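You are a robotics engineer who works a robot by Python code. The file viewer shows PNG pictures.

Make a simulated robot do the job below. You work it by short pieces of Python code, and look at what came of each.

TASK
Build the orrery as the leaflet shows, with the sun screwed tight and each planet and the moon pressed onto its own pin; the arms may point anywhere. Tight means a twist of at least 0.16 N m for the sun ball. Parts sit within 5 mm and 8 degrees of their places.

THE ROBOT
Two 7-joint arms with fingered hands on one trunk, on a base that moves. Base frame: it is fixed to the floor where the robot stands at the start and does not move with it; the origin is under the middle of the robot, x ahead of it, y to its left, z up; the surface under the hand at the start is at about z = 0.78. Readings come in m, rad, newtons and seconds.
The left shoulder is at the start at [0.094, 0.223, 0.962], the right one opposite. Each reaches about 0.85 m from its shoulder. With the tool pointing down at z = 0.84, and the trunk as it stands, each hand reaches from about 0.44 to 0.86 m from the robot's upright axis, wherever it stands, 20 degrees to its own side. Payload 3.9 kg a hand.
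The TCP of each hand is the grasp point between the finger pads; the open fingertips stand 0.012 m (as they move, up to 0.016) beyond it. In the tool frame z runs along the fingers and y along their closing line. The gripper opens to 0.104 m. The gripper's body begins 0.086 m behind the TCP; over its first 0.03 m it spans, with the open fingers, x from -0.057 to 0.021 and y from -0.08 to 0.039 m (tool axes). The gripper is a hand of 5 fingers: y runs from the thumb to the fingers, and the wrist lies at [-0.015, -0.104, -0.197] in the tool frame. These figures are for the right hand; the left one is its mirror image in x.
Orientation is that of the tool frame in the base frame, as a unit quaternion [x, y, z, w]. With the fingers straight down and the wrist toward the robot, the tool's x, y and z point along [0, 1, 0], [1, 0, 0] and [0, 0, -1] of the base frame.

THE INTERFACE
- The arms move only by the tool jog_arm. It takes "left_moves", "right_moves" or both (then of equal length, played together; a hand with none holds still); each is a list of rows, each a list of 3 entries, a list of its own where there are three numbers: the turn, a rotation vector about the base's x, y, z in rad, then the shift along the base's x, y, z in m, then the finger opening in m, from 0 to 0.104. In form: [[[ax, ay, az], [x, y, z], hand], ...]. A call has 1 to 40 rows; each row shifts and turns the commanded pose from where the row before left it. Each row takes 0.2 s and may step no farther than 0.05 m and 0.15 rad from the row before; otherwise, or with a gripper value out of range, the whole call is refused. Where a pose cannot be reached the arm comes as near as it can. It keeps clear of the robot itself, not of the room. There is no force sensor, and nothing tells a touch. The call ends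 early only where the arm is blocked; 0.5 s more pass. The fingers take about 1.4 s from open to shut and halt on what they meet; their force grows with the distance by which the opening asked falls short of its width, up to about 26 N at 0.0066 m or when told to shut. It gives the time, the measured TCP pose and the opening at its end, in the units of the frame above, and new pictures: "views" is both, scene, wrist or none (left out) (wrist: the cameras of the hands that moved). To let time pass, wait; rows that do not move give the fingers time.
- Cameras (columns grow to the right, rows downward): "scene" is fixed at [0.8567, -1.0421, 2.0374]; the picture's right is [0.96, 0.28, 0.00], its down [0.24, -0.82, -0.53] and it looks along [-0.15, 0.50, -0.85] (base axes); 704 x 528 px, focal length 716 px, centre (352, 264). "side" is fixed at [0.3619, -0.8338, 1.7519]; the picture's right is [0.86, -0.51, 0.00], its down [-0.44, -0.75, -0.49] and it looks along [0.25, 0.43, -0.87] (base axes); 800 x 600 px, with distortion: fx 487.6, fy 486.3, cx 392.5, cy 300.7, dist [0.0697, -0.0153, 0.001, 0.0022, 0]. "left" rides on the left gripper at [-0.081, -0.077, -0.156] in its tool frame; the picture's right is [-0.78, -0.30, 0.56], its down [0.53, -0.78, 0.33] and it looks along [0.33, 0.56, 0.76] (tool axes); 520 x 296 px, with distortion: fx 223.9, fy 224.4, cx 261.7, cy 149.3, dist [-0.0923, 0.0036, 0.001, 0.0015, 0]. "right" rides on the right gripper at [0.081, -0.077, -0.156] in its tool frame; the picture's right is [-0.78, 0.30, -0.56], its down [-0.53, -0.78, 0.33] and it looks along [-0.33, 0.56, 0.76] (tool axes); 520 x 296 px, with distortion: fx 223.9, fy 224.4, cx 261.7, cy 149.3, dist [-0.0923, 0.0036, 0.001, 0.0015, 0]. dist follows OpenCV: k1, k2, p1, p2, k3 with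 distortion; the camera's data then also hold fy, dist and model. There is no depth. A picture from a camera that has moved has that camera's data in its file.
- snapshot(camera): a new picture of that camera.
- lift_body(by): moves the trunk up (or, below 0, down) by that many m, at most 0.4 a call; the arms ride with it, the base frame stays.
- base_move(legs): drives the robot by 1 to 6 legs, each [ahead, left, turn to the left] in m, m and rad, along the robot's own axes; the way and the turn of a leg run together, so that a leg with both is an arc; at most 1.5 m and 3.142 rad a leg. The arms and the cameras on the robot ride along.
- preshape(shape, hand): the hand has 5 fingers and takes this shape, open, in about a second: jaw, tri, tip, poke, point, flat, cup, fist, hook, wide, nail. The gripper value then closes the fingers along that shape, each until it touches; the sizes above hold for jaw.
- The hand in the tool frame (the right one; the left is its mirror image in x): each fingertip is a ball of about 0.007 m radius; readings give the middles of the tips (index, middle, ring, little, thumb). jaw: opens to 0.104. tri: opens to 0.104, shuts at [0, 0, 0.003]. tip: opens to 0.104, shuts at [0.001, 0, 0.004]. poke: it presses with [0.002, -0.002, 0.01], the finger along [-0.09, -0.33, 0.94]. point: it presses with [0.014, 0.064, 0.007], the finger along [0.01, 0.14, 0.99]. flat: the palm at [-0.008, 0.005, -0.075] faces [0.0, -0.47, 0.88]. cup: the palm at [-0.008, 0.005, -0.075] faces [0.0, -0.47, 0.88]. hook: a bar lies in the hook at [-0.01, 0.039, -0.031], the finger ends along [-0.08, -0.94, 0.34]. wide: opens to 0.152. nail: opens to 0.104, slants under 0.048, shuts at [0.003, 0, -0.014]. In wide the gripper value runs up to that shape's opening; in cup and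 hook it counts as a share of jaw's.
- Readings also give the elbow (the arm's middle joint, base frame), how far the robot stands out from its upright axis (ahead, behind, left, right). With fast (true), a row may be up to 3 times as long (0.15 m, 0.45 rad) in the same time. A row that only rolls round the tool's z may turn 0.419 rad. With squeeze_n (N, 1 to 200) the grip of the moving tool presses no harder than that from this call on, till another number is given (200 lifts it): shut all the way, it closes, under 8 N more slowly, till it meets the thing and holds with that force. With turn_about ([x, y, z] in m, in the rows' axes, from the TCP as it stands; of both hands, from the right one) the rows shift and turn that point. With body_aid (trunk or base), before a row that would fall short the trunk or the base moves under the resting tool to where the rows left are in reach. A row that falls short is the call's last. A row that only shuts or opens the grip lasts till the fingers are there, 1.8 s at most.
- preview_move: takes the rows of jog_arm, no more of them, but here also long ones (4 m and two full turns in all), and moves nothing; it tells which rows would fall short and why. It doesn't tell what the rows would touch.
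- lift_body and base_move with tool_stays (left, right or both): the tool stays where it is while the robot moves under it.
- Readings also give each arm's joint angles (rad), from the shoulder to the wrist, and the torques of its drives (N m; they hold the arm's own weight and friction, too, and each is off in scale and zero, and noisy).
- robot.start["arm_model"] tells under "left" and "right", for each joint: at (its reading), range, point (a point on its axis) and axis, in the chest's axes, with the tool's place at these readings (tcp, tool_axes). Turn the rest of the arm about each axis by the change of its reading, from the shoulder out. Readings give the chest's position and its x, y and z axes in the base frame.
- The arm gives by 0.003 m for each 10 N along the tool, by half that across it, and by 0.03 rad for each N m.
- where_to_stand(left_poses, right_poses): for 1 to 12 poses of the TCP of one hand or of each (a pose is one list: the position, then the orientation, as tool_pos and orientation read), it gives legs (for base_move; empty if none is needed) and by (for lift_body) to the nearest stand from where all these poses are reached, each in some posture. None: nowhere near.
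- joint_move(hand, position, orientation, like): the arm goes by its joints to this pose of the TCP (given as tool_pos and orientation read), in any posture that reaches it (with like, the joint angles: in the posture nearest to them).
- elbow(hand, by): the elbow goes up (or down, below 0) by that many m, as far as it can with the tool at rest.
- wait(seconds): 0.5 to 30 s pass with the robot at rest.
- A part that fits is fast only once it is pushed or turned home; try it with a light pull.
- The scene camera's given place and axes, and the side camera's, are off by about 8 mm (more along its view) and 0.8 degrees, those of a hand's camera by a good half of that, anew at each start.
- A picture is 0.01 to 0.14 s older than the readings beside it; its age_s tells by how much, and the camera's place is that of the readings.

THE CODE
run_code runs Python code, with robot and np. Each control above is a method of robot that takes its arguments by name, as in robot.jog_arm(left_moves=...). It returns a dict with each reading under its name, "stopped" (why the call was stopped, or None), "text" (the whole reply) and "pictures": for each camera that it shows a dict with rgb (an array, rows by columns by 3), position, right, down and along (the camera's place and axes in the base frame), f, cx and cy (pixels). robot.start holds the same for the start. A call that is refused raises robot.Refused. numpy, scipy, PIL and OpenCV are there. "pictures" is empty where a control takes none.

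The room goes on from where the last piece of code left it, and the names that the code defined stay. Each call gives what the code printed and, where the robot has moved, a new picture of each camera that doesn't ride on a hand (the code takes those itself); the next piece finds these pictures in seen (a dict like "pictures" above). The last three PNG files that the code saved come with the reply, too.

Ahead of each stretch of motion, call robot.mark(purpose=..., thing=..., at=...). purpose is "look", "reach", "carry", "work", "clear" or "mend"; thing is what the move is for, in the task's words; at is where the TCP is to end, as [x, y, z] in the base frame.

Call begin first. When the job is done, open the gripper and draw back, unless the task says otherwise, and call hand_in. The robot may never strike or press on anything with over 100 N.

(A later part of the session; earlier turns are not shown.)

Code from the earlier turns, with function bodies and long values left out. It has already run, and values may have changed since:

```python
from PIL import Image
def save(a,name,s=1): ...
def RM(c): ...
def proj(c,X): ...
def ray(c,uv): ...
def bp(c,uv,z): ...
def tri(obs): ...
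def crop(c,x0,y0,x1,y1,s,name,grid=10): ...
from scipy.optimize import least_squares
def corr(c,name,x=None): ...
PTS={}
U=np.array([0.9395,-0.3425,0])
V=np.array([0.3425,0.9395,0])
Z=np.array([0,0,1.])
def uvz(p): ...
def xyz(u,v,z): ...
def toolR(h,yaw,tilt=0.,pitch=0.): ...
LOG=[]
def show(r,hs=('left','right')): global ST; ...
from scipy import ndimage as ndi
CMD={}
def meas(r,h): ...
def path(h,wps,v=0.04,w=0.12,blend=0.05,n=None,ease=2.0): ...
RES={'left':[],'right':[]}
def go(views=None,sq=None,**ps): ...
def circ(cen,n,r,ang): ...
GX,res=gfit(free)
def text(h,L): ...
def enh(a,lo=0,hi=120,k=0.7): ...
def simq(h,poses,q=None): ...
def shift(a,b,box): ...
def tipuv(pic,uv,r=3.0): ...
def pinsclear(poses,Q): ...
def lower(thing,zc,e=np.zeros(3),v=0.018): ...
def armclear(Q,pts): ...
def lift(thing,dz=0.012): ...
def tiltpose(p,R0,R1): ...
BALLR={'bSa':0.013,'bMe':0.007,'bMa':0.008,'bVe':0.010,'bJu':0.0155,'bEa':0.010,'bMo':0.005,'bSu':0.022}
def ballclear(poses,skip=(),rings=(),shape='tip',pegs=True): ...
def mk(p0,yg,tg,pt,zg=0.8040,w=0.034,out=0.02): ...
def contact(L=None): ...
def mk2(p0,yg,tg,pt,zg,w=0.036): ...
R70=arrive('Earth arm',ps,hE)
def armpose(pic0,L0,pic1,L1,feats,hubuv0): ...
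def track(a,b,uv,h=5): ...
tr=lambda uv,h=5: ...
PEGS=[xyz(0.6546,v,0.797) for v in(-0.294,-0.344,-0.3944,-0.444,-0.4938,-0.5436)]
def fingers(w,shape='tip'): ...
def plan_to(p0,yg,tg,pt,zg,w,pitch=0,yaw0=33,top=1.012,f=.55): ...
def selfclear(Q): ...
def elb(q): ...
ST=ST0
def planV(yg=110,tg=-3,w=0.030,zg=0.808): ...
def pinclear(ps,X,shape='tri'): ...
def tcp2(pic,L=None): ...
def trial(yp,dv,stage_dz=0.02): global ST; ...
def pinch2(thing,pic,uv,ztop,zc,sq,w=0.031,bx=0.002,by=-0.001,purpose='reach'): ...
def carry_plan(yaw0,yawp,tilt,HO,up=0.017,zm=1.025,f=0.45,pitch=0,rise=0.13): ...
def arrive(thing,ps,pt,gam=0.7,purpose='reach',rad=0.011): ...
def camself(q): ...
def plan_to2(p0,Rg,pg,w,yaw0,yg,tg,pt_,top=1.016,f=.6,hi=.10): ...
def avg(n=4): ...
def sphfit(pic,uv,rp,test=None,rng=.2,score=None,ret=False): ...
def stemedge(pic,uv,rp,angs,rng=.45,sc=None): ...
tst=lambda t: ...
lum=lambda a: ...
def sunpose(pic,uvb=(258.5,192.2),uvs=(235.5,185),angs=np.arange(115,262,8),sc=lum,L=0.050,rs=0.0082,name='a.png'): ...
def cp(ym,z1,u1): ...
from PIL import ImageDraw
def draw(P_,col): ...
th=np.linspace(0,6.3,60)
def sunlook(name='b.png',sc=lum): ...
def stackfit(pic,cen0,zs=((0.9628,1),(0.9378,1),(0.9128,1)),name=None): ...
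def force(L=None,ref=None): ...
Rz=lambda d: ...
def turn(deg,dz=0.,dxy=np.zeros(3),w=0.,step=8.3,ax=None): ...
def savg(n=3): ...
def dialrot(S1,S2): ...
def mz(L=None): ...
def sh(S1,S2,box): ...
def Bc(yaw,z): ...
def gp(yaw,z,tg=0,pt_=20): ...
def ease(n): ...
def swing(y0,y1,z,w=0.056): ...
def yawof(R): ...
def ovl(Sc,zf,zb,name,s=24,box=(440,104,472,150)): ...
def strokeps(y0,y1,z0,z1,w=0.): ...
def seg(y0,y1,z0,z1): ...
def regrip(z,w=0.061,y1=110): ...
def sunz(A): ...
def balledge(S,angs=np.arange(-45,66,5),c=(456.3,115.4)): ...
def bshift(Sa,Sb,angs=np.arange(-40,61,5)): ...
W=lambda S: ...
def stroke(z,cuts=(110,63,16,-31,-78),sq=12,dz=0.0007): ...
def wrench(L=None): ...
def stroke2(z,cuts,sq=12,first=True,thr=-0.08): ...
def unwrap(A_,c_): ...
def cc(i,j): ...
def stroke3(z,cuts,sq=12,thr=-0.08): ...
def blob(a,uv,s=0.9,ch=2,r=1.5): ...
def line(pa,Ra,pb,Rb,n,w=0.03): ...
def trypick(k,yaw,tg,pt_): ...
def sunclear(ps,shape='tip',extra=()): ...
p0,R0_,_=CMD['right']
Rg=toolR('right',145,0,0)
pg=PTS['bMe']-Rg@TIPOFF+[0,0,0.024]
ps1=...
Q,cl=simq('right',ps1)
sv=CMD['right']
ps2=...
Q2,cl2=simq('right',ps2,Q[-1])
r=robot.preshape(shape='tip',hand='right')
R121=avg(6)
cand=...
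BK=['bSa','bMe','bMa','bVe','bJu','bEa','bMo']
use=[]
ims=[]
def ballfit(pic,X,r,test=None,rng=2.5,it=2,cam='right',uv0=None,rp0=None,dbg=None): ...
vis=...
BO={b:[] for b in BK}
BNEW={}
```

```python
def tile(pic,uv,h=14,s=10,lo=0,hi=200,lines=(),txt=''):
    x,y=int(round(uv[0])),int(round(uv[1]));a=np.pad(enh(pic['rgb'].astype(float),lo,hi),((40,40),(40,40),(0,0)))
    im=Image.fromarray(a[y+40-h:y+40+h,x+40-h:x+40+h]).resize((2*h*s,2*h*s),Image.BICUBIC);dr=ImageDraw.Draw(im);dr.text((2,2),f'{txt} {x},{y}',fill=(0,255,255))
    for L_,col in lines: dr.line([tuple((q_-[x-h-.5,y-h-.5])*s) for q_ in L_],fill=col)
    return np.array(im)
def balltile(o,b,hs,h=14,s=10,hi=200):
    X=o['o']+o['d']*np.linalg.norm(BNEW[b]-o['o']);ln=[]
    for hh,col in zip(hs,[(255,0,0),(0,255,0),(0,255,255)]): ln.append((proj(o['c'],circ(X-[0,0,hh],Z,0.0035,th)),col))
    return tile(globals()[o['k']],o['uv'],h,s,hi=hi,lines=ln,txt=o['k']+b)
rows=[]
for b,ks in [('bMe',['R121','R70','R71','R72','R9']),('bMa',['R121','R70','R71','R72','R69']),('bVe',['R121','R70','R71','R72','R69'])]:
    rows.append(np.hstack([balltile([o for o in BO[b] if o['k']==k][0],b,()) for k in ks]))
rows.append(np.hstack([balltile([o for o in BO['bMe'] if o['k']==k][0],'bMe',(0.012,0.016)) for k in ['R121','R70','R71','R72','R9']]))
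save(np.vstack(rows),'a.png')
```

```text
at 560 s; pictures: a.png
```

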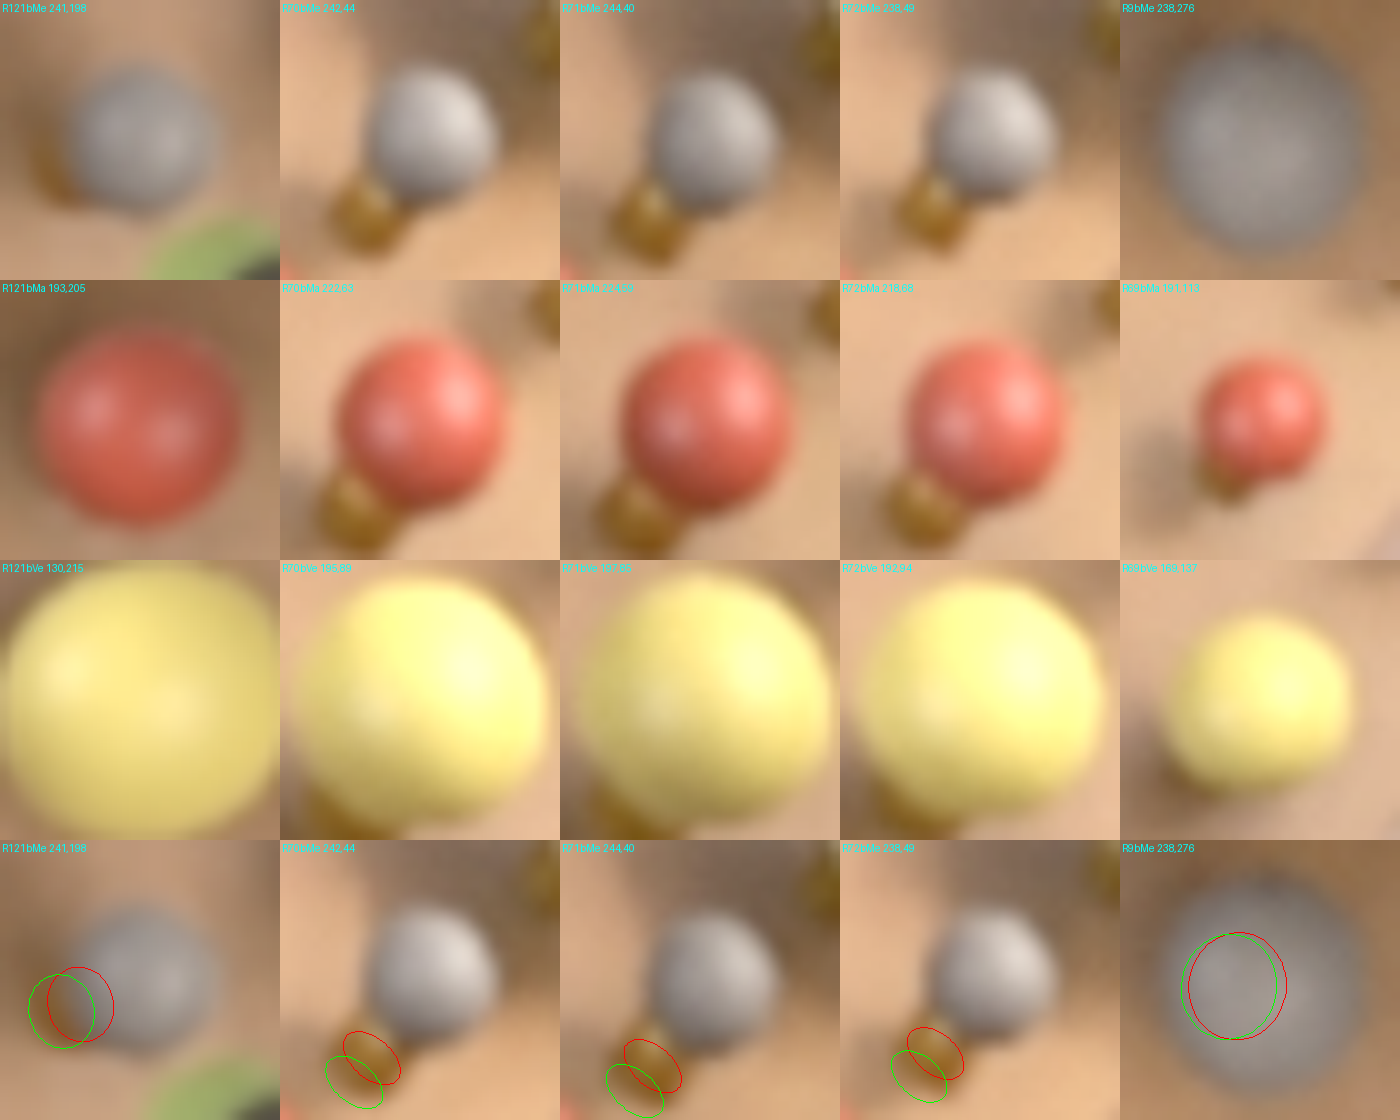

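```python
BALLR.update(bMe=0.007,bMa=0.0078,bVe=0.0095,bEa=0.0096,bMo=0.006,bJu=0.0155)
for b in BK[1:]:
    PTS[b]=np.r_[BNEW[b][:2],0.7965+BALLR[b]]
def toolcam(pic,L=None):
    """camera of a picture expressed in the tool frame, free of pose noise"""
    Rc_=RM(pic);Rn=np.array([[-0.78,0.30,-0.56],[-0.53,-0.78,0.33],[-0.33,0.56,0.76]]);return Rc_
p,R=meas(ST,'right');c=corr(R121,'right')
print((RM(R121)@R).round(4),((R121['position']-p)@R).round(4))
print('px centred -> tool',((bp(c,(256.8,189.3),p[2]-0.0043)-tcp2(R121)[1])@R*1000).round(2))
o=ballfit(R121,PTS['bMe'],0.007,rng=3);X=bp(c,o['uv'],0.8035);print(o['uv'],uvz(X),'tool',((X-tcp2(R121)[1])@R*1000).round(2),'r',np.sin(o['al'])*np.linalg.norm(X-o['o']))
print(uvz(CMD['right'][0]),uvz(p),uvz(tcp2(R121)[1]))
for L in LOG:
    if L['clock']>240 and L['clock']<370 and L['right_width']<0.022 and L['right_fingertips'][1][2]<-0.03: print(round(L['clock']),L['right_width'],L['right_fingertips'][0],L['right_fingertips'][4])
print(np.round(np.array(RES['right'][-30:])[:,:3]@np.c_[U,V,Z]*1000,1).mean(0))
```

```text
[[-0.7758  0.2961 -0.5572]
 [-0.5347 -0.7773  0.3314]
 [-0.335   0.5551  0.7614]] [ 0.0814 -0.0776 -0.1537]
px centred -> tool [-0.22  1.2   1.98]
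[240.7072 197.7007] [ 0.7088 -0.3062  0.8035] tool [ 0.66 -2.54 25.58] r 0.0067864712127755225
[ 0.7085 -0.3058  0.8309] [ 0.707  -0.3034  0.8314] [ 0.7073 -0.3041  0.8291]
246 0.019 [-0.0001, 0.0177, 0.0043] [0.0, -0.0175, 0.0029]
248 0.0191 [-0.0002, 0.015, 0.0034] [-0.0003, -0.0172, 0.0027]
251 0.0152 [0.0015, 0.0139, 0.0035] [0.0015, -0.0149, 0.0027]
253 0.0152 [0.0015, 0.0139, 0.0035] [0.0015, -0.0149, 0.0027]
254 0.0148 [0.0015, 0.0129, 0.0036] [0.0023, -0.0151, 0.0028]
256 0.0147 [0.0015, 0.0129, 0.0036] [-0.0005, -0.0163, 0.0025]
265 0.0142 [0.0001, 0.0171, 0.005] [0.0001, -0.0161, 0.0035]
268 0.015 [0.0007, 0.0136, 0.0036] [0.0001, -0.0161, 0.0035]
273 0.0153 [-0.0001, 0.015, 0.003] [0.0011, -0.0159, 0.0029]
275 0.0152 [-0.0001, 0.015, 0.003] [0.0001, -0.0157, 0.004]
277 0.0153 [-0.0001, 0.015, 0.003] [0.0001, -0.0157, 0.004]
[ 0.5033  1.4367 -0.2067]
at 560 s; pictures: none, as the robot has not moved
```

```python
CAMR=RM(R121)@R   # camera axes in the tool frame (constant)
def tcam(pic=None):
    c=dict(R121 if pic is None else pic);c['position']=np.array([0.081,-0.077,-0.156]);c['right'],c['down'],c['along']=CAMR;return corr(c,'right')
TC=tcam();PC=np.array([0.0007,-0.0007,0.0034]);print(proj(TC,PC))
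def attool(uv,z): return bp(TC,uv,z)
def tipdraw(pic,L=None,box=(232,160,292,230),s=12,hi=200,extra=()):
    L=L or ST;im=crop(enh(pic['rgb'].astype(float),0,hi),*box,s,None,grid=5);d=ImageDraw.Draw(im);T=lambda uv:[tuple(x) for x in (np.atleast_2d(uv)-box[:2]+.5)*s]
    ft=np.array(L['right_fingertips'])[[0,4]]
    for t in ft:
        dv=t-TC['position'];d.line(T(proj(TC,circ(t,dv/np.linalg.norm(dv),0.007,th))),fill=(255,0,0))
    d.line(T(proj(TC,ft)),fill=(255,0,0))
    for uv,col in extra: d.line(T(uv),fill=col)
    return np.array(im)
b=attool(o['uv'],0.0268);print(b*1000)
p0,Rc,_=CMD['right'];e=Rc@(b-PC);print(uvz(e)*1000)
p1=p0+e
robot.mark(purpose='reach',thing='Mercury ball',at=p1.tolist())
r=go(right=[(p0+e*[.7,.7,.35],Rc,0.025),(p0+e*[1,1,.8],Rc,0.021),(p1,Rc,0.021)],views='wrist')
R124=avg(6);L124=LOG[-1];p,R=meas(ST,'right');print(ST['right_fingertips'],uvz(tcp2(R124)[1]),(text('right',ST)-res[-1]).round(2))
o=ballfit(R124,p+R@PC,0.007,rng=3);print(o['uv'],o['n'],attool(o['uv'],0.0034)*1000,0.0068/np.sin(o['al']))
save(tipdraw(R124,extra=[(o['pts'],(0,255,255))]),'a.png')
```

```text
[[254.3185 191.1127]]
[ 0.1429 -2.0343 26.8   ]
[  1.4125  -0.309  -23.4   ]
right meas-cmd uvz [ 0.4569  2.9199 -1.0923] mm [-0.0037  0.0048 -0.0073]
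clock 561.4 stopped None
right uvz [ 0.7104 -0.3032  0.8064] w 0.0175 q [ 1.09  1.19 -1.83  1.33  2.23 -1.16 -2.24] el [ 0.6146 -0.472   1.204 ] clr 0.088
["right joints allow a turn about the tool's z of: [1.396, -1.571]"]
[[0.0012, 0.0164, 0.0041], [-0.0081, -0.0033, -0.0474], [-0.0252, -0.0072, -0.0541], [-0.0363, -0.0083, -0.0621], [-0.0005, -0.0179, 0.0031]] [ 0.7096 -0.304   0.8052] [-0.13  0.64 -0.51  0.5  -0.27  0.24 -0.12]
[254.5295 190.0686] 54 [0.836  0.2205 3.4   ] 0.18342375281769924
at 561 s; pictures: scene, side, a.png
```

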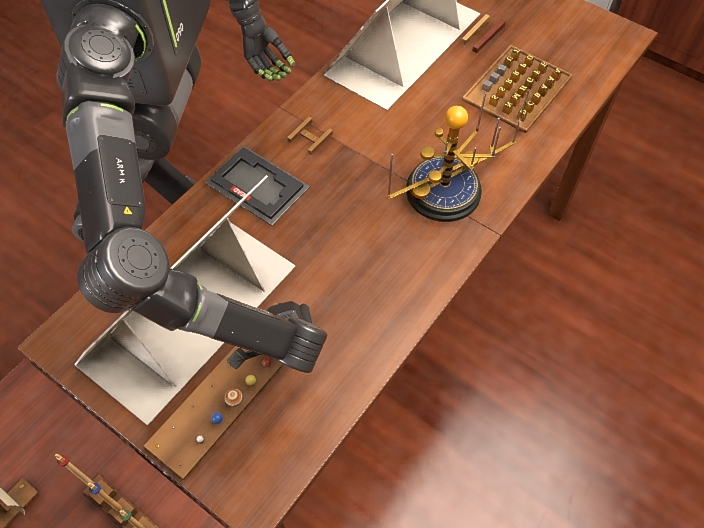

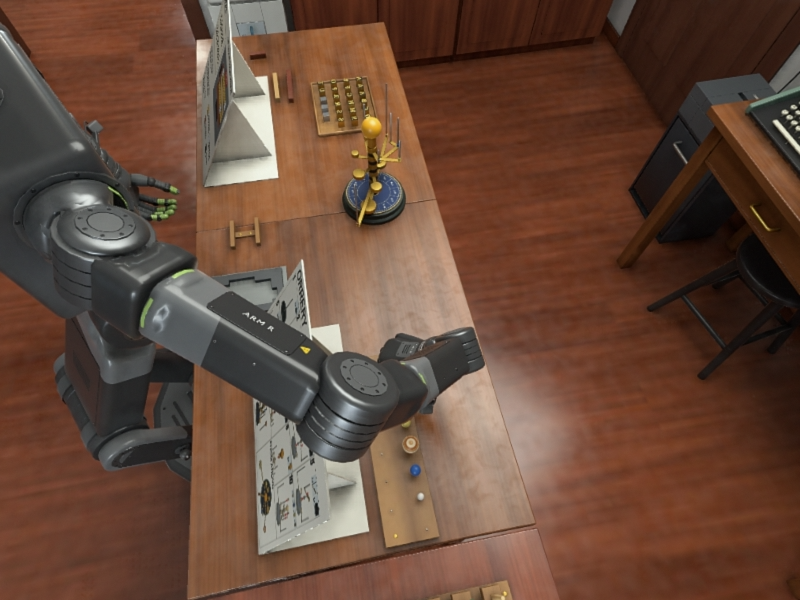

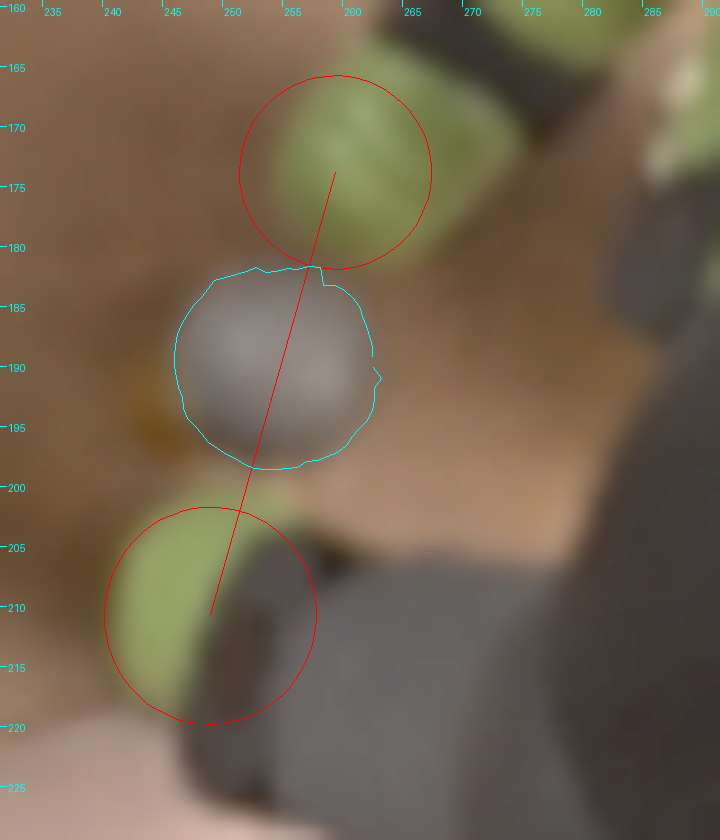

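```python
p0,Rc,_=CMD['right'];p1=p0+Rc@np.array([0.0013,0.0004,0])
robot.mark(purpose='reach',thing='Mercury ball',at=p1.tolist())
r=go(right=[(p1,Rc,0.021),(p1,Rc,0.0)],views='wrist',sq=2.5)
R125=avg(6);L125=LOG[-1];p,R=meas(ST,'right');print(ST['right_fingertips'],uvz(tcp2(R125)[1]),(text('right',ST)-res[-1]).round(2))
o=ballfit(R125,p+R@PC,0.007,rng=3);print(o['uv'],o['n'],attool(o['uv'],0.0034)*1000,0.0068/np.sin(o['al']))
save(np.hstack([tipdraw(R124,L124),tipdraw(R125,extra=[(o['pts'],(0,255,255))])]),'a.png')
```

```text
right meas-cmd uvz [ 0.1552  3.1477 -3.0923] mm [-0.0052  0.0035 -0.0092]
clock 562.6 stopped None
right uvz [ 0.709  -0.3038  0.8044] w 0.008 q [ 1.09  1.19 -1.83  1.33  2.23 -1.16 -2.24] el [ 0.6126 -0.4743  1.2025] clr 0.087
["right joints allow a turn about the tool's z of: [1.396, -1.571]"]
[[0.0007, 0.0106, 0.0043], [-0.0079, -0.0046, -0.0494], [-0.0255, -0.0072, -0.0577], [-0.0367, -0.0085, -0.0639], [0.0003, -0.0126, 0.003]] [ 0.7085 -0.3049  0.8033] [-0.62 -0.1  -0.52  0.06 -0.18  0.2  -0.15]
[257.4214 189.7701] 36 [-1.6205  1.8325  3.4   ] 0.18122584012635437
at 563 s; pictures: scene, side, a.png
```

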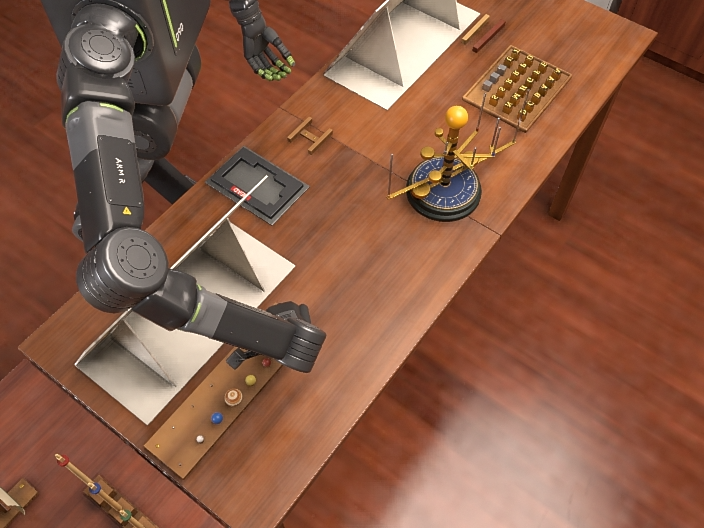

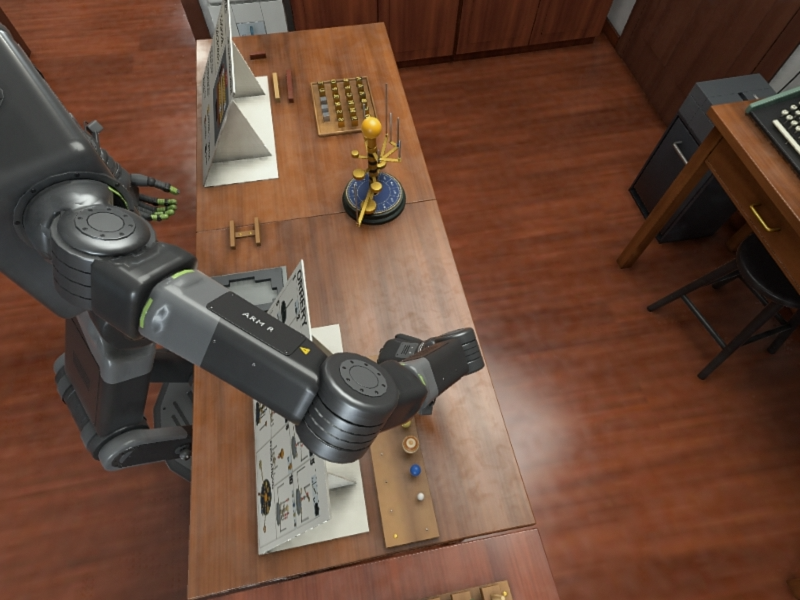

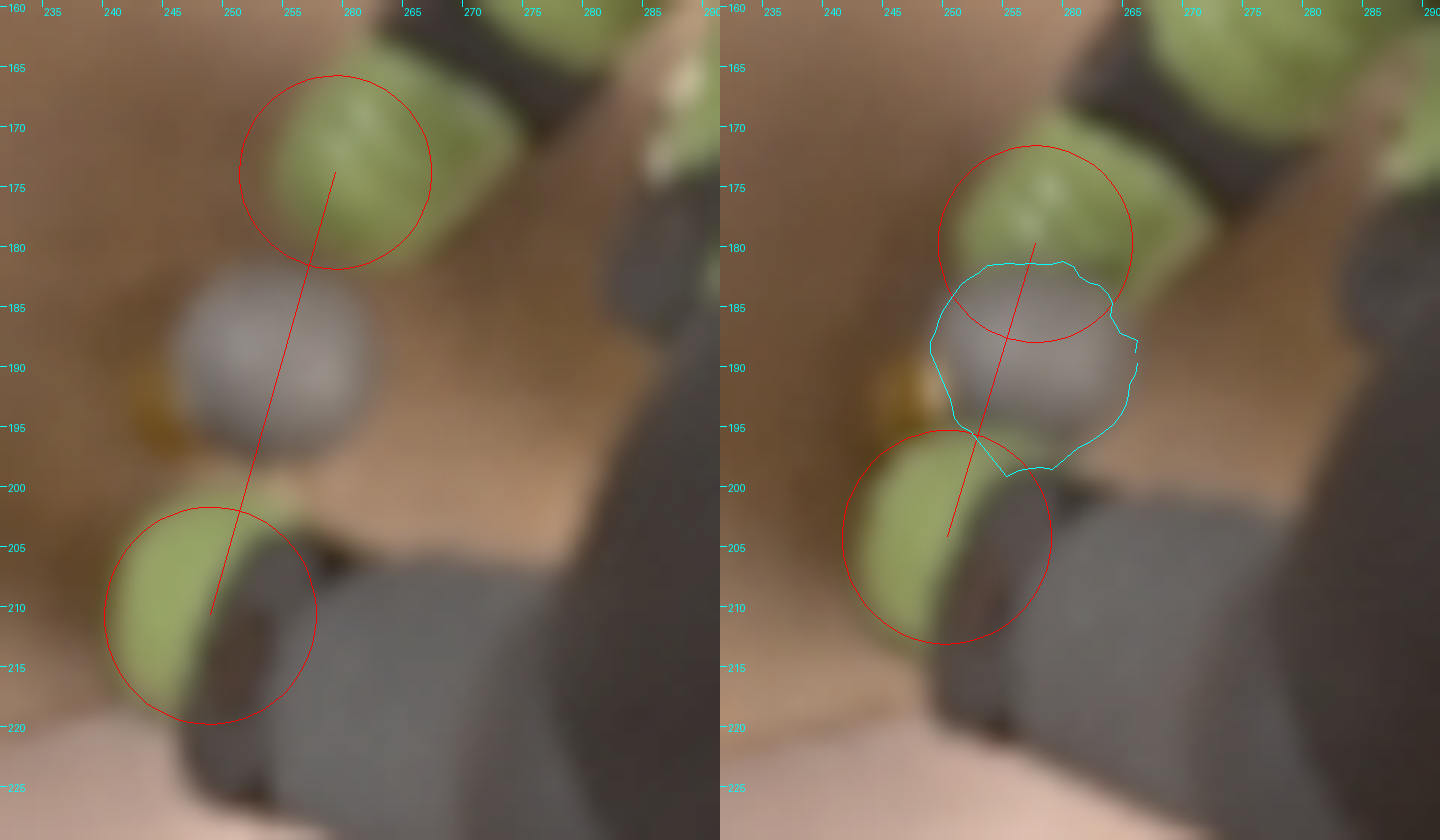

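```python
for nm,P_ in (('R121',R121),('R124',R124),('R125',R125)):
    c=corr(P_,'right');out=[]
    for X in PEGS[:4]:
        uv=proj(c,X)[0];out.append(blob(P_['rgb'],uv,r=3.5).round(2))
    bs=[ballfit(P_,PTS[b],BALLR[b],rng=3.5) for b in ('bMa','bVe','bJu')]
    print(nm,uvz(c['position']),out,[(o_['uv'].round(2),o_['n'],round(o_['al']*224,2)) for o_ in bs if o_])
print([uvz(x) for x in PEGS])
save(np.vstack([R124['rgb'],R125['rgb']]),'a.png',2)
```

```text
R121 [ 0.7258 -0.4098  0.982 ] [array([236.6 , 143.52]), array([189.22, 143.46]), array([128.14, 144.17]), array([ 53.48, 145.17])] [(array([192.74, 205.33]), 50, 9.11), (array([130.35, 214.51]), 59, 11.86), (array([ 49.87, 224.07]), 60, 20.65)]
R124 [ 0.7281 -0.4097  0.9581] [array([248.22, 132.33]), array([197.8 , 130.92]), array([130.94, 129.2 ]), array([ 46.22, 128.14])] [(array([203.13, 197.57]), 53, 10.54), (array([132.92, 207.06]), 55, 13.83), (array([ 38.96, 216.59]), 52, 23.97)]
R125 [ 0.7267 -0.4104  0.9564] [array([250.09, 133.24]), array([199.35, 132.26]), array([132.3 , 130.44]), array([ 48.46, 129.53])] [(array([205.1 , 198.74]), 51, 10.48), (array([135.4 , 208.51]), 58, 13.84), (array([ 41.45, 218.52]), 57, 24.09)]
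[array([ 0.6546, -0.294 ,  0.797 ]), array([ 0.6546, -0.344 ,  0.797 ]), array([ 0.6546, -0.3944,  0.797 ]), array([ 0.6546, -0.444 ,  0.797 ]), array([ 0.6546, -0.4938,  0.797 ]), array([ 0.6546, -0.5436,  0.797 ])]
at 563 s; pictures: a.png
```

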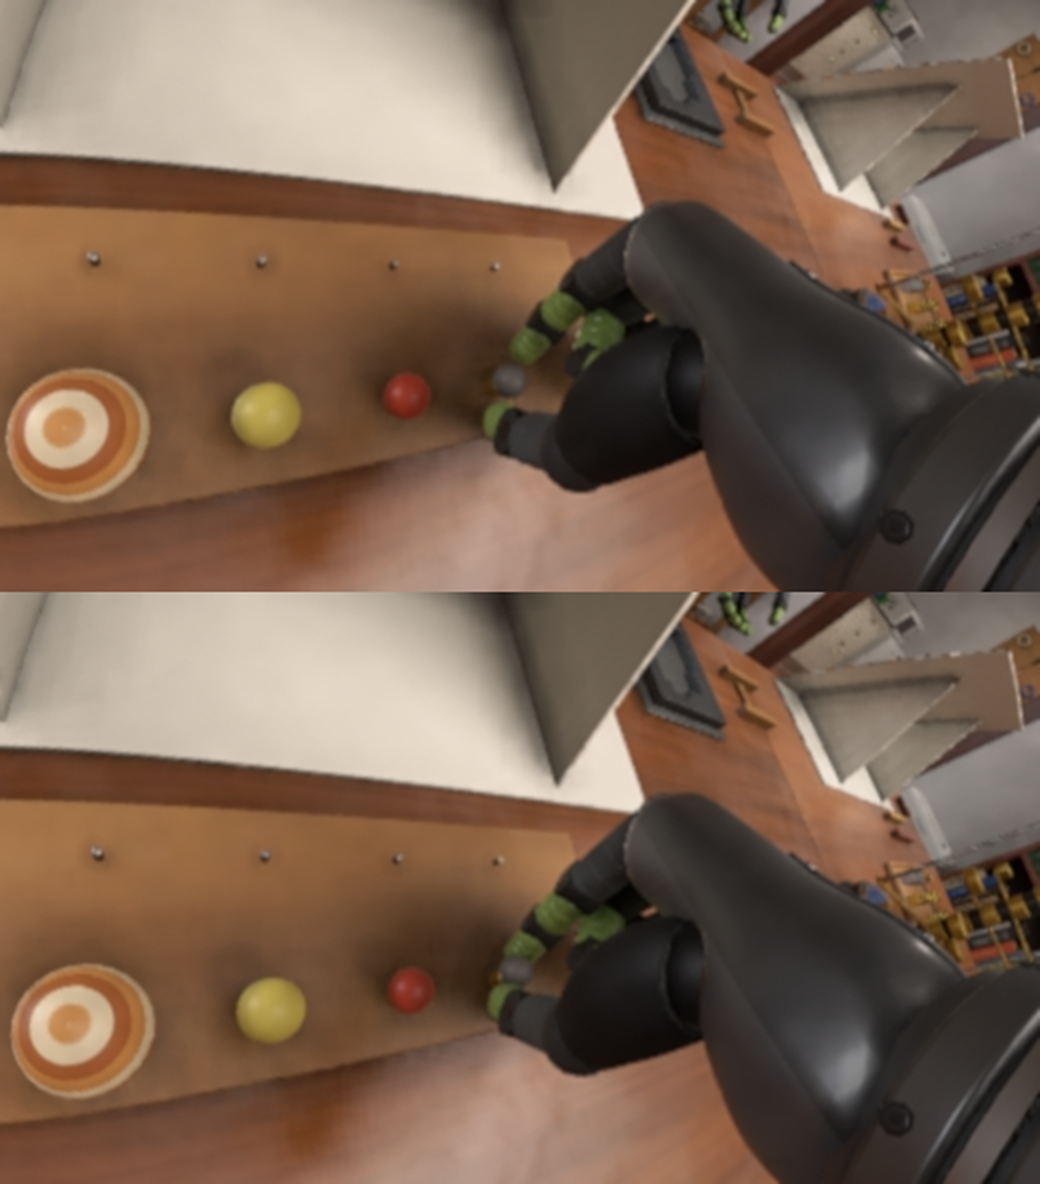

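```python
pg_={'R121':[(236.6,143.52),(189.22,143.46),(128.14,144.17),(53.48,145.17)],'R124':[(248.22,132.33),(197.8,130.92),(130.94,129.2),(46.22,128.14)],'R125':[(250.09,133.24),(199.35,132.26),(132.3,130.44),(48.46,129.53)]}
rows=[]
for nm in pg_:
    P_=globals()[nm];rows.append(np.hstack([tile(P_,uv,8,16,lo=20,hi=190) for uv in pg_[nm]]))
P_=R70;c=corr(P_,'right');rows.append(np.hstack([tile(P_,proj(c,X)[0],8,16,lo=60,hi=220,lines=[(proj(c,[X,X-[0,0,.008]]),(0,255,0))]) for X in PEGS[:4]]))
save(np.vstack(rows),'a.png')
```

```text
at 563 s; pictures: a.png
```

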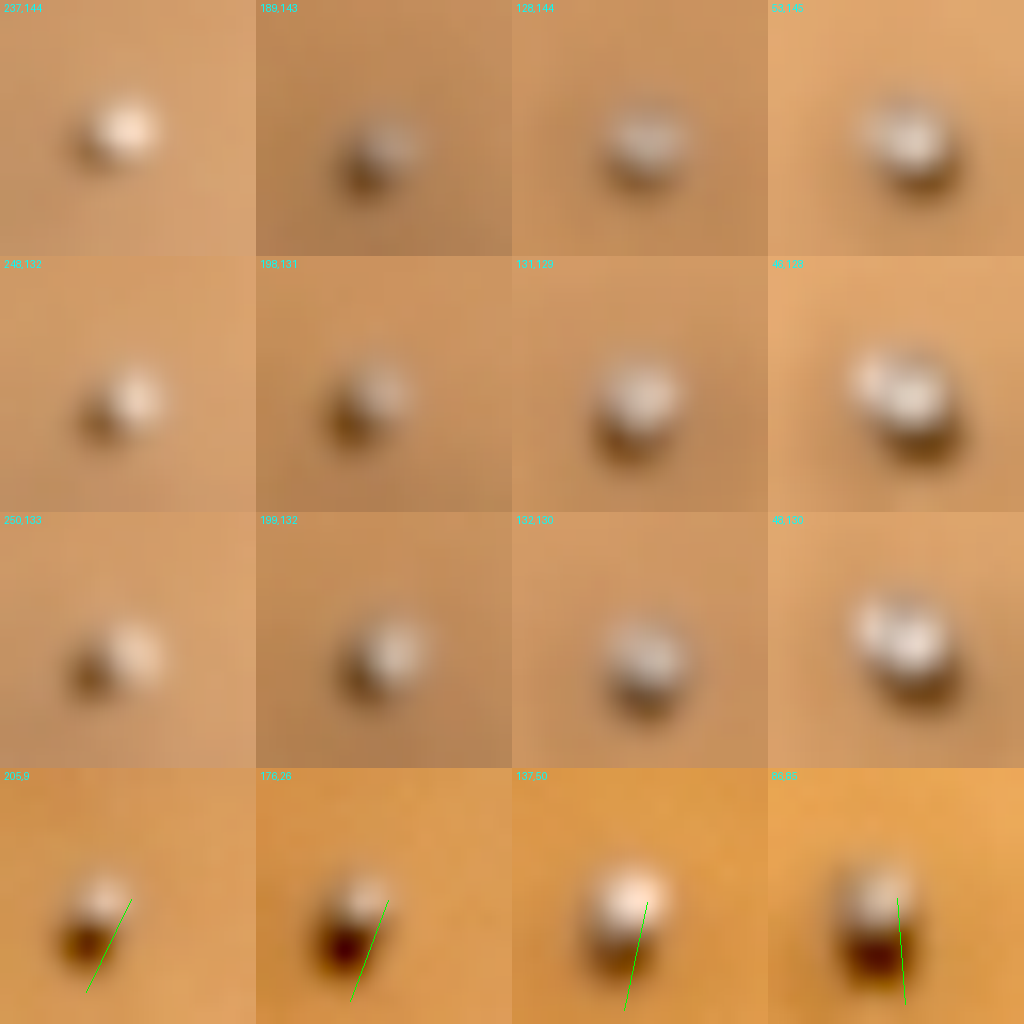

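```python
for z in (-0.001,-0.002): print(attool((256.4,191.2),z)*1000)
p0,Rc,_=CMD['right'];p1=p0+Rc@np.array([0.0006,-0.0012,-0.0045])
robot.mark(purpose='mend',thing='Mercury ball (grip at its middle)',at=p1.tolist())
r=go(right=[(p0,Rc,0.021),(p0+(p1-p0)*.6,Rc,0.021),(p1,Rc,0.021)],views='wrist')
R126=avg(6);L126=LOG[-1];p,R=meas(ST,'right');print(ST['right_fingertips'],uvz(tcp2(R126)[1]))
o=ballfit(R126,p+R@PC,0.007,rng=3);print(o['uv'],o['n'],attool(o['uv'],0.0034)*1000,0.0068/np.sin(o['al']))
save(np.hstack([tipdraw(R124,L124),tipdraw(R126,extra=[(o['pts'],(0,255,255))])]),'a.png')
def pegcam(P_,idx=(0,1,2,3)):
    c=corr(P_,'right');uvs=[blob(P_['rgb'],proj(c,PEGS[i])[0],r=4) for i in idx]
    def f(x):
        c2=dict(c);c2['position']=c['position']+x;return np.concatenate([proj(c2,PEGS[i])[0]-uv for i,uv in zip(idx,uvs)])
    s_=least_squares(f,np.zeros(3),x_scale=1e-3);return uvz(c['position']+s_.x),uvz(s_.x)*1000,s_.fun.round(1)
for P_ in (R121,R124,R125,R126): print(pegcam(P_))
```

```text
[ 1.0316 -1.9425 -1.    ]
[ 1.528  -2.4316 -2.    ]
right meas-cmd uvz [-0.8927  3.1139 -1.6923] mm [-0.0052  0.0035 -0.0092]
clock 564.6 stopped None
right uvz [ 0.7086 -0.305   0.8103] w 0.0225 q [ 1.1   1.2  -1.82  1.34  2.22 -1.17 -2.23] el [ 0.6127 -0.4784  1.2045] clr 0.088
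["right joints allow a turn about the tool's z of: [1.396, -1.571]"]
[[-0.0002, 0.0178, 0.0039], [-0.0078, -0.0042, -0.0472], [-0.024, -0.0073, -0.055], [-0.0356, -0.008, -0.0619], [0.0002, -0.02, 0.0031]] [ 0.7088 -0.3049  0.8107]
[254.0386 192.3268] 47 [ 0.5727 -1.7811  3.4   ] 0.18816644861955437
(array([ 0.7274, -0.4105,  0.9846]), array([ 1.5785, -0.739 ,  2.6407]), array([ 0.2,  0.1, -0. ,  0.4, -0.3, -0. ,  0.2, -0.4]))
(array([ 0.729 , -0.4107,  0.9597]), array([ 0.913 , -1.0014,  1.6384]), array([ 0.3,  0.1,  0. ,  0. , -0.6,  0.1,  0.3, -0.2]))
(array([ 0.7278, -0.4117,  0.9595]), array([ 1.116 , -1.2568,  3.1441]), array([-0.1,  0.1,  0.1, -0.2, -0. ,  0.2, -0. , -0.1]))
(array([ 0.7277, -0.4118,  0.9644]), array([ 0.7678, -1.3668,  0.5667]), array([-0.1, -0.1,  0.4,  0.1, -0.4,  0.1,  0.1, -0. ]))
at 565 s; pictures: scene, side, a.png
```

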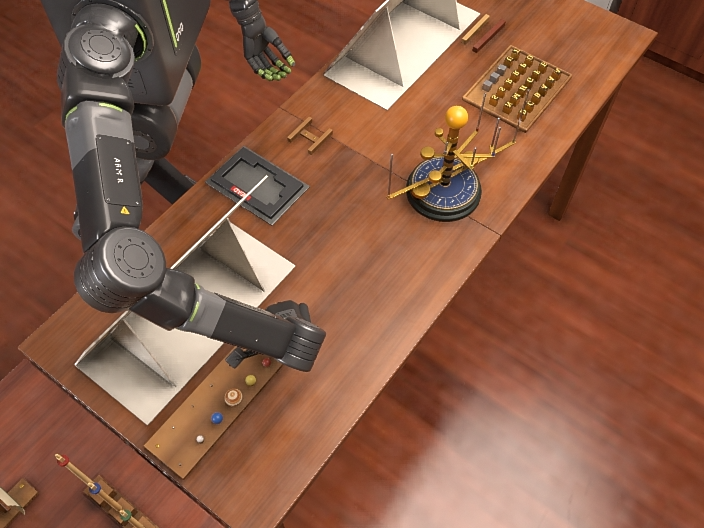

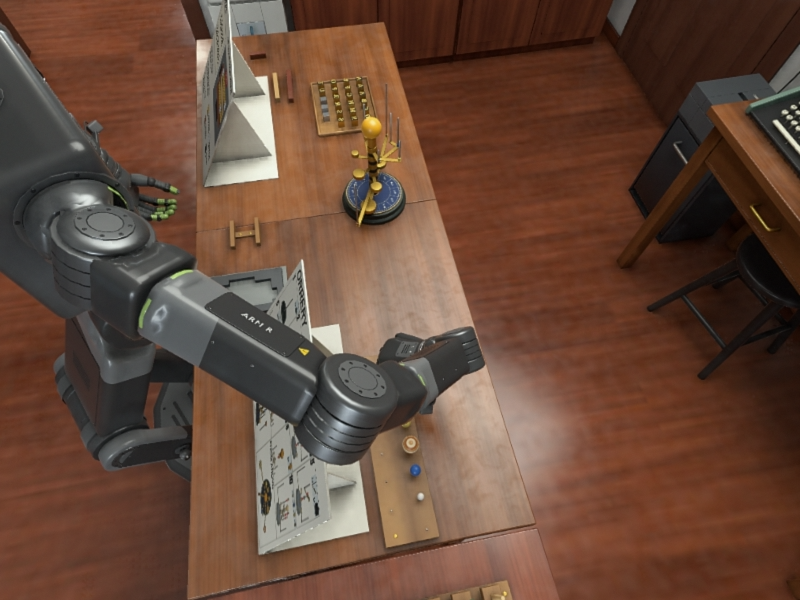

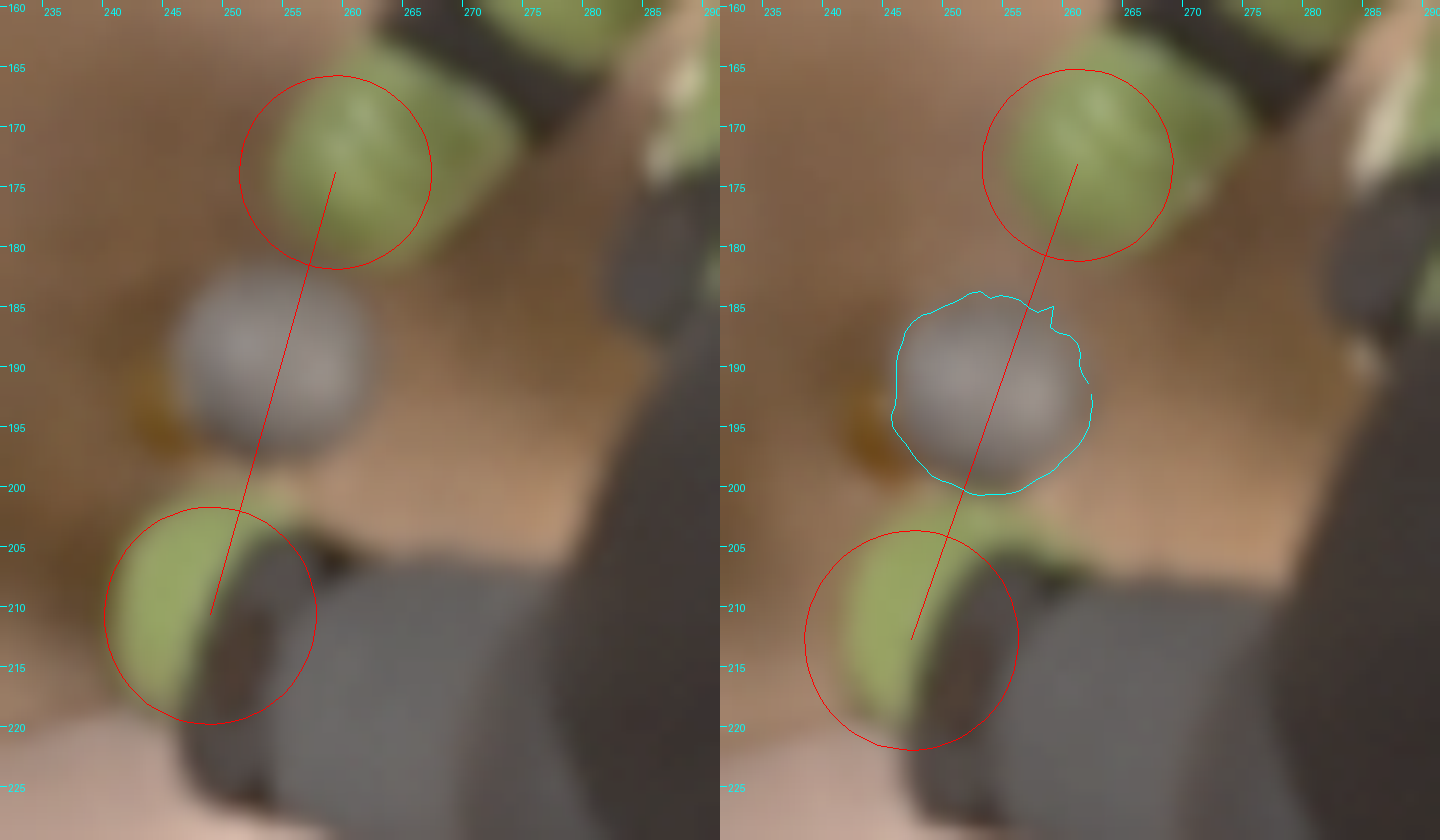

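```python
p0,Rc,_=CMD['right'];p1=p0+Rc@np.array([0.0006,-0.0006,0])
robot.mark(purpose='reach',thing='Mercury ball',at=p1.tolist())
r=go(right=[(p1,Rc,0.021),(p1,Rc,0.0)],views='wrist',sq=2.5)
R127=avg(6);L127=LOG[-1];p,R=meas(ST,'right');print(ST['right_fingertips'],uvz(tcp2(R127)[1]),pegcam(R127))
o=ballfit(R127,p+R@PC,0.007,rng=3);print(o['uv'],o['n'],attool(o['uv'],0.0034)*1000,0.0068/np.sin(o['al']))
save(np.hstack([tipdraw(R125,L125),tipdraw(R127,extra=[(o['pts'],(0,255,255))])]),'a.png')
```

```text
right meas-cmd uvz [ 0.3956  3.515  -1.0923] mm [-0.0024  0.0032 -0.0092]
clock 565.9 stopped None
right uvz [ 0.7101 -0.3055  0.8109] w 0.0123 q [ 1.09  1.2  -1.82  1.34  2.22 -1.17 -2.23] el [ 0.6106 -0.4778  1.2074] clr 0.088
["right joints allow a turn about the tool's z of: [1.396, -1.571]"]
[[0.0012, 0.0099, 0.003], [-0.0075, -0.0028, -0.0498], [-0.0235, -0.0064, -0.0582], [-0.0365, -0.0078, -0.0633], [-0.0002, -0.014, 0.0026]] [ 0.7087 -0.3059  0.8097] (array([ 0.7279, -0.4135,  0.9641]), array([ 1.1712, -1.6684,  1.5994]), array([ 0.3, -0. ,  0.1,  0.2, -0.7,  0.3,  0.4, -0.4]))
[255.2217 192.4006] 38 [-0.4822 -1.2895  3.4   ] 0.19713472061446183
at 566 s; pictures: scene, side, a.png
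```

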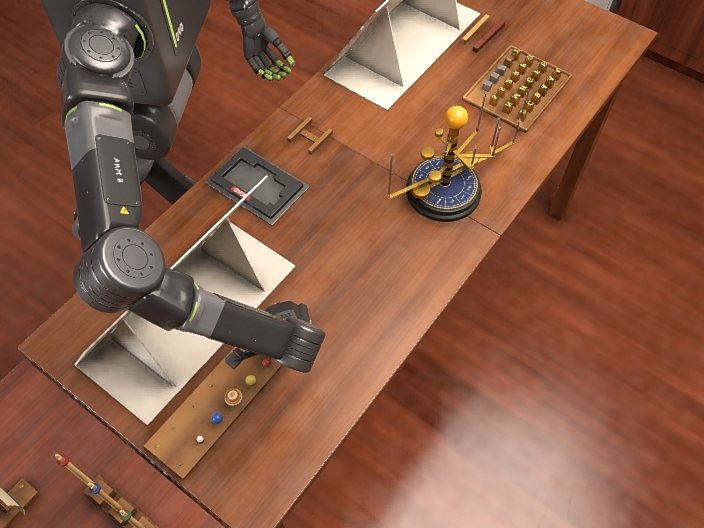

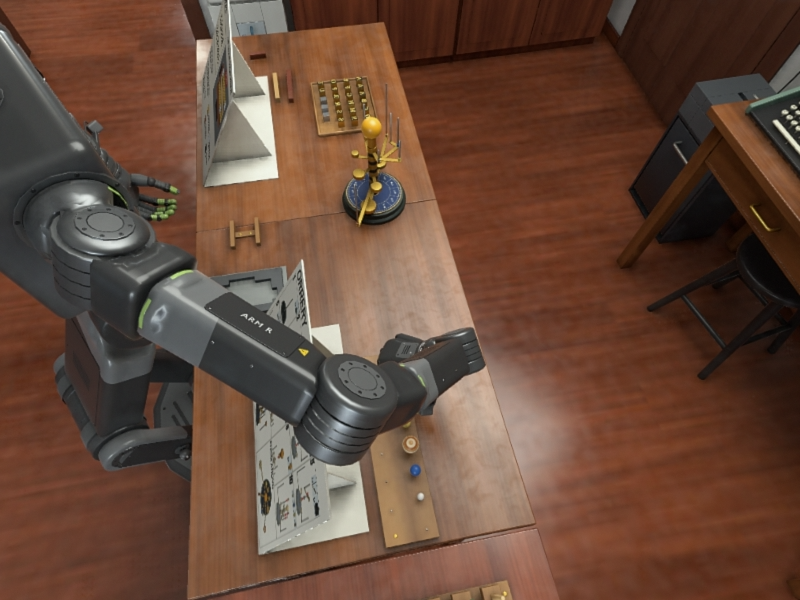

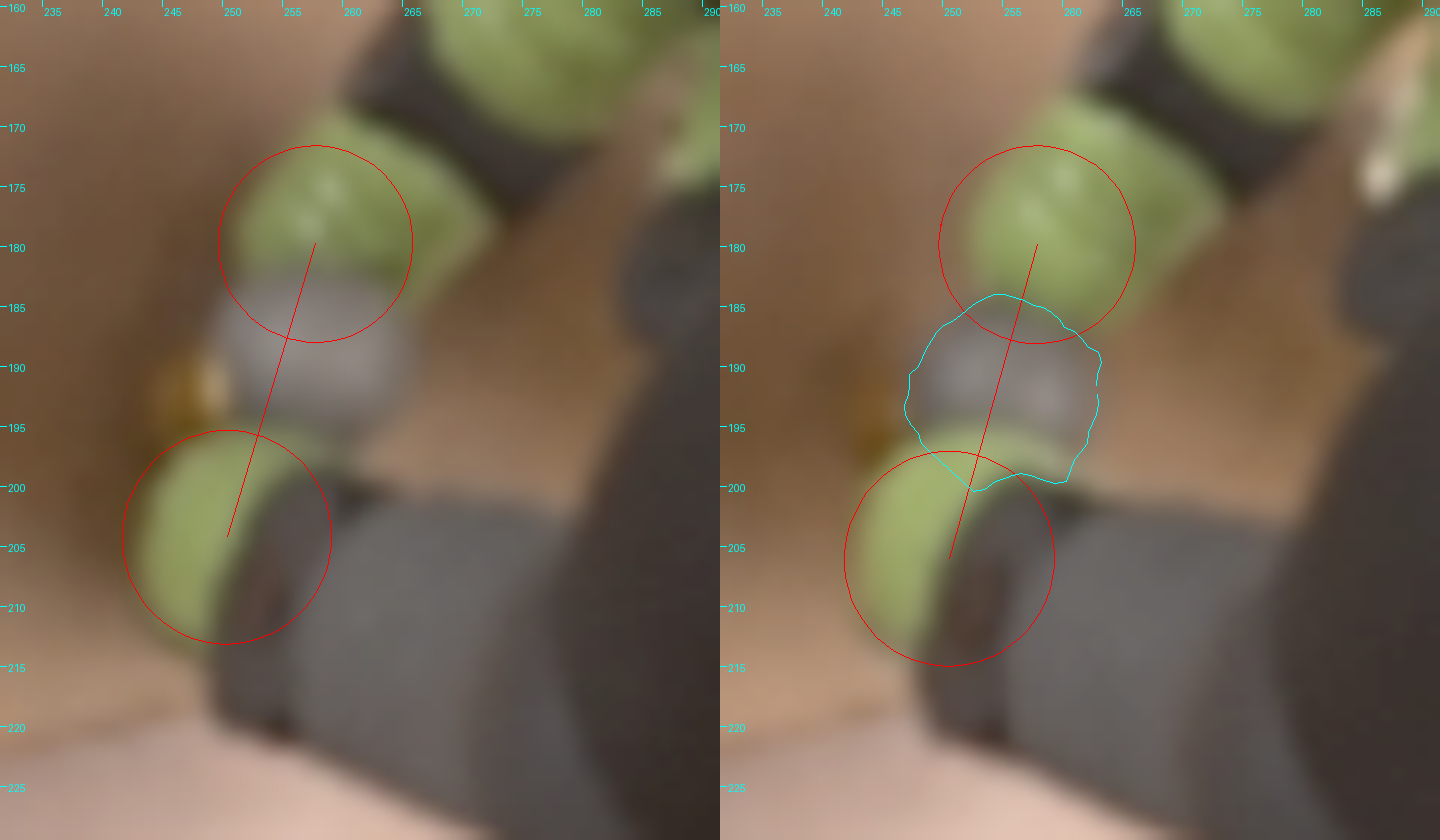

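```python
p0,Rc,_=CMD['right'];p1=p0+[0,0,0.003]
robot.mark(purpose='carry',thing='Mercury ball',at=p1.tolist())
r=go(right=[(p0+[0,0,0.0015],Rc,0.0),(p1,Rc,0.0)],views='wrist');R128=avg(6);L128=LOG[-1];print(ST['right_fingertips'],pegcam(R128))
r=robot.wait(seconds=2.0);show(r,['right']);R129=avg(6);L129=LOG[-1];print(ST['right_fingertips'])
save(np.hstack([tipdraw(P_,L_,s=9) for P_,L_ in ((R127,L127),(R128,L128),(R129,L129))]),'a.png')
for P_ in (R127,R128,R129):
    o=ballfit(P_,meas(ST,'right')[0]+R@PC,0.007,rng=2.5,uv0=(255,191.5),test=lambda t:not(40<t<140));print(o['uv'],o['n'],o['al']*224)
print(shift(R128,R129,(247,185,263,195)),shift(R127,R128,(249,185,262,195)))
```

```text
right meas-cmd uvz [ 0.2693  1.2338 -0.9923] mm [-0.0024  0.0032 -0.0092]
clock 566.7 stopped None
right uvz [ 0.7099 -0.3077  0.814 ] w 0.0085 q [ 1.1   1.21 -1.82  1.35  2.22 -1.18 -2.23] el [ 0.6097 -0.4794  1.2104] clr 0.089
["right joints allow a turn about the tool's z of: [1.396, -1.571]"]
[[0.0004, 0.0102, 0.004], [-0.0083, -0.0039, -0.0523], [-0.0243, -0.0057, -0.0594], [-0.037, -0.008, -0.0651], [0.0003, -0.013, 0.0033]] (array([ 0.7277, -0.4139,  0.9672]), array([ 0.4668, -1.0784,  0.9156]), array([ 0.2, -0.1, -0.1,  0.1, -0.2, -0. ,  0.1, -0. ]))
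clock 568.7 stopped None
right uvz [ 0.7098 -0.3077  0.814 ] w 0.0085 q [ 1.1   1.21 -1.82  1.35  2.22 -1.18 -2.23] el [ 0.6097 -0.4794  1.2104] clr 0.089
[[0.0004, 0.0102, 0.004], [-0.0083, -0.0039, -0.0523], [-0.0243, -0.0057, -0.0594], [-0.037, -0.008, -0.0651], [0.0003, -0.013, 0.0033]]
[255.2169 192.4308] 36 7.735251744126178
[254.8876 192.7661] 30 7.9751189976934045
[254.8844 192.6198] 32 8.007494499303903
[0.1721 0.1186] [-1.1231  0.0727]
at 569 s; pictures: scene, side, a.png
```

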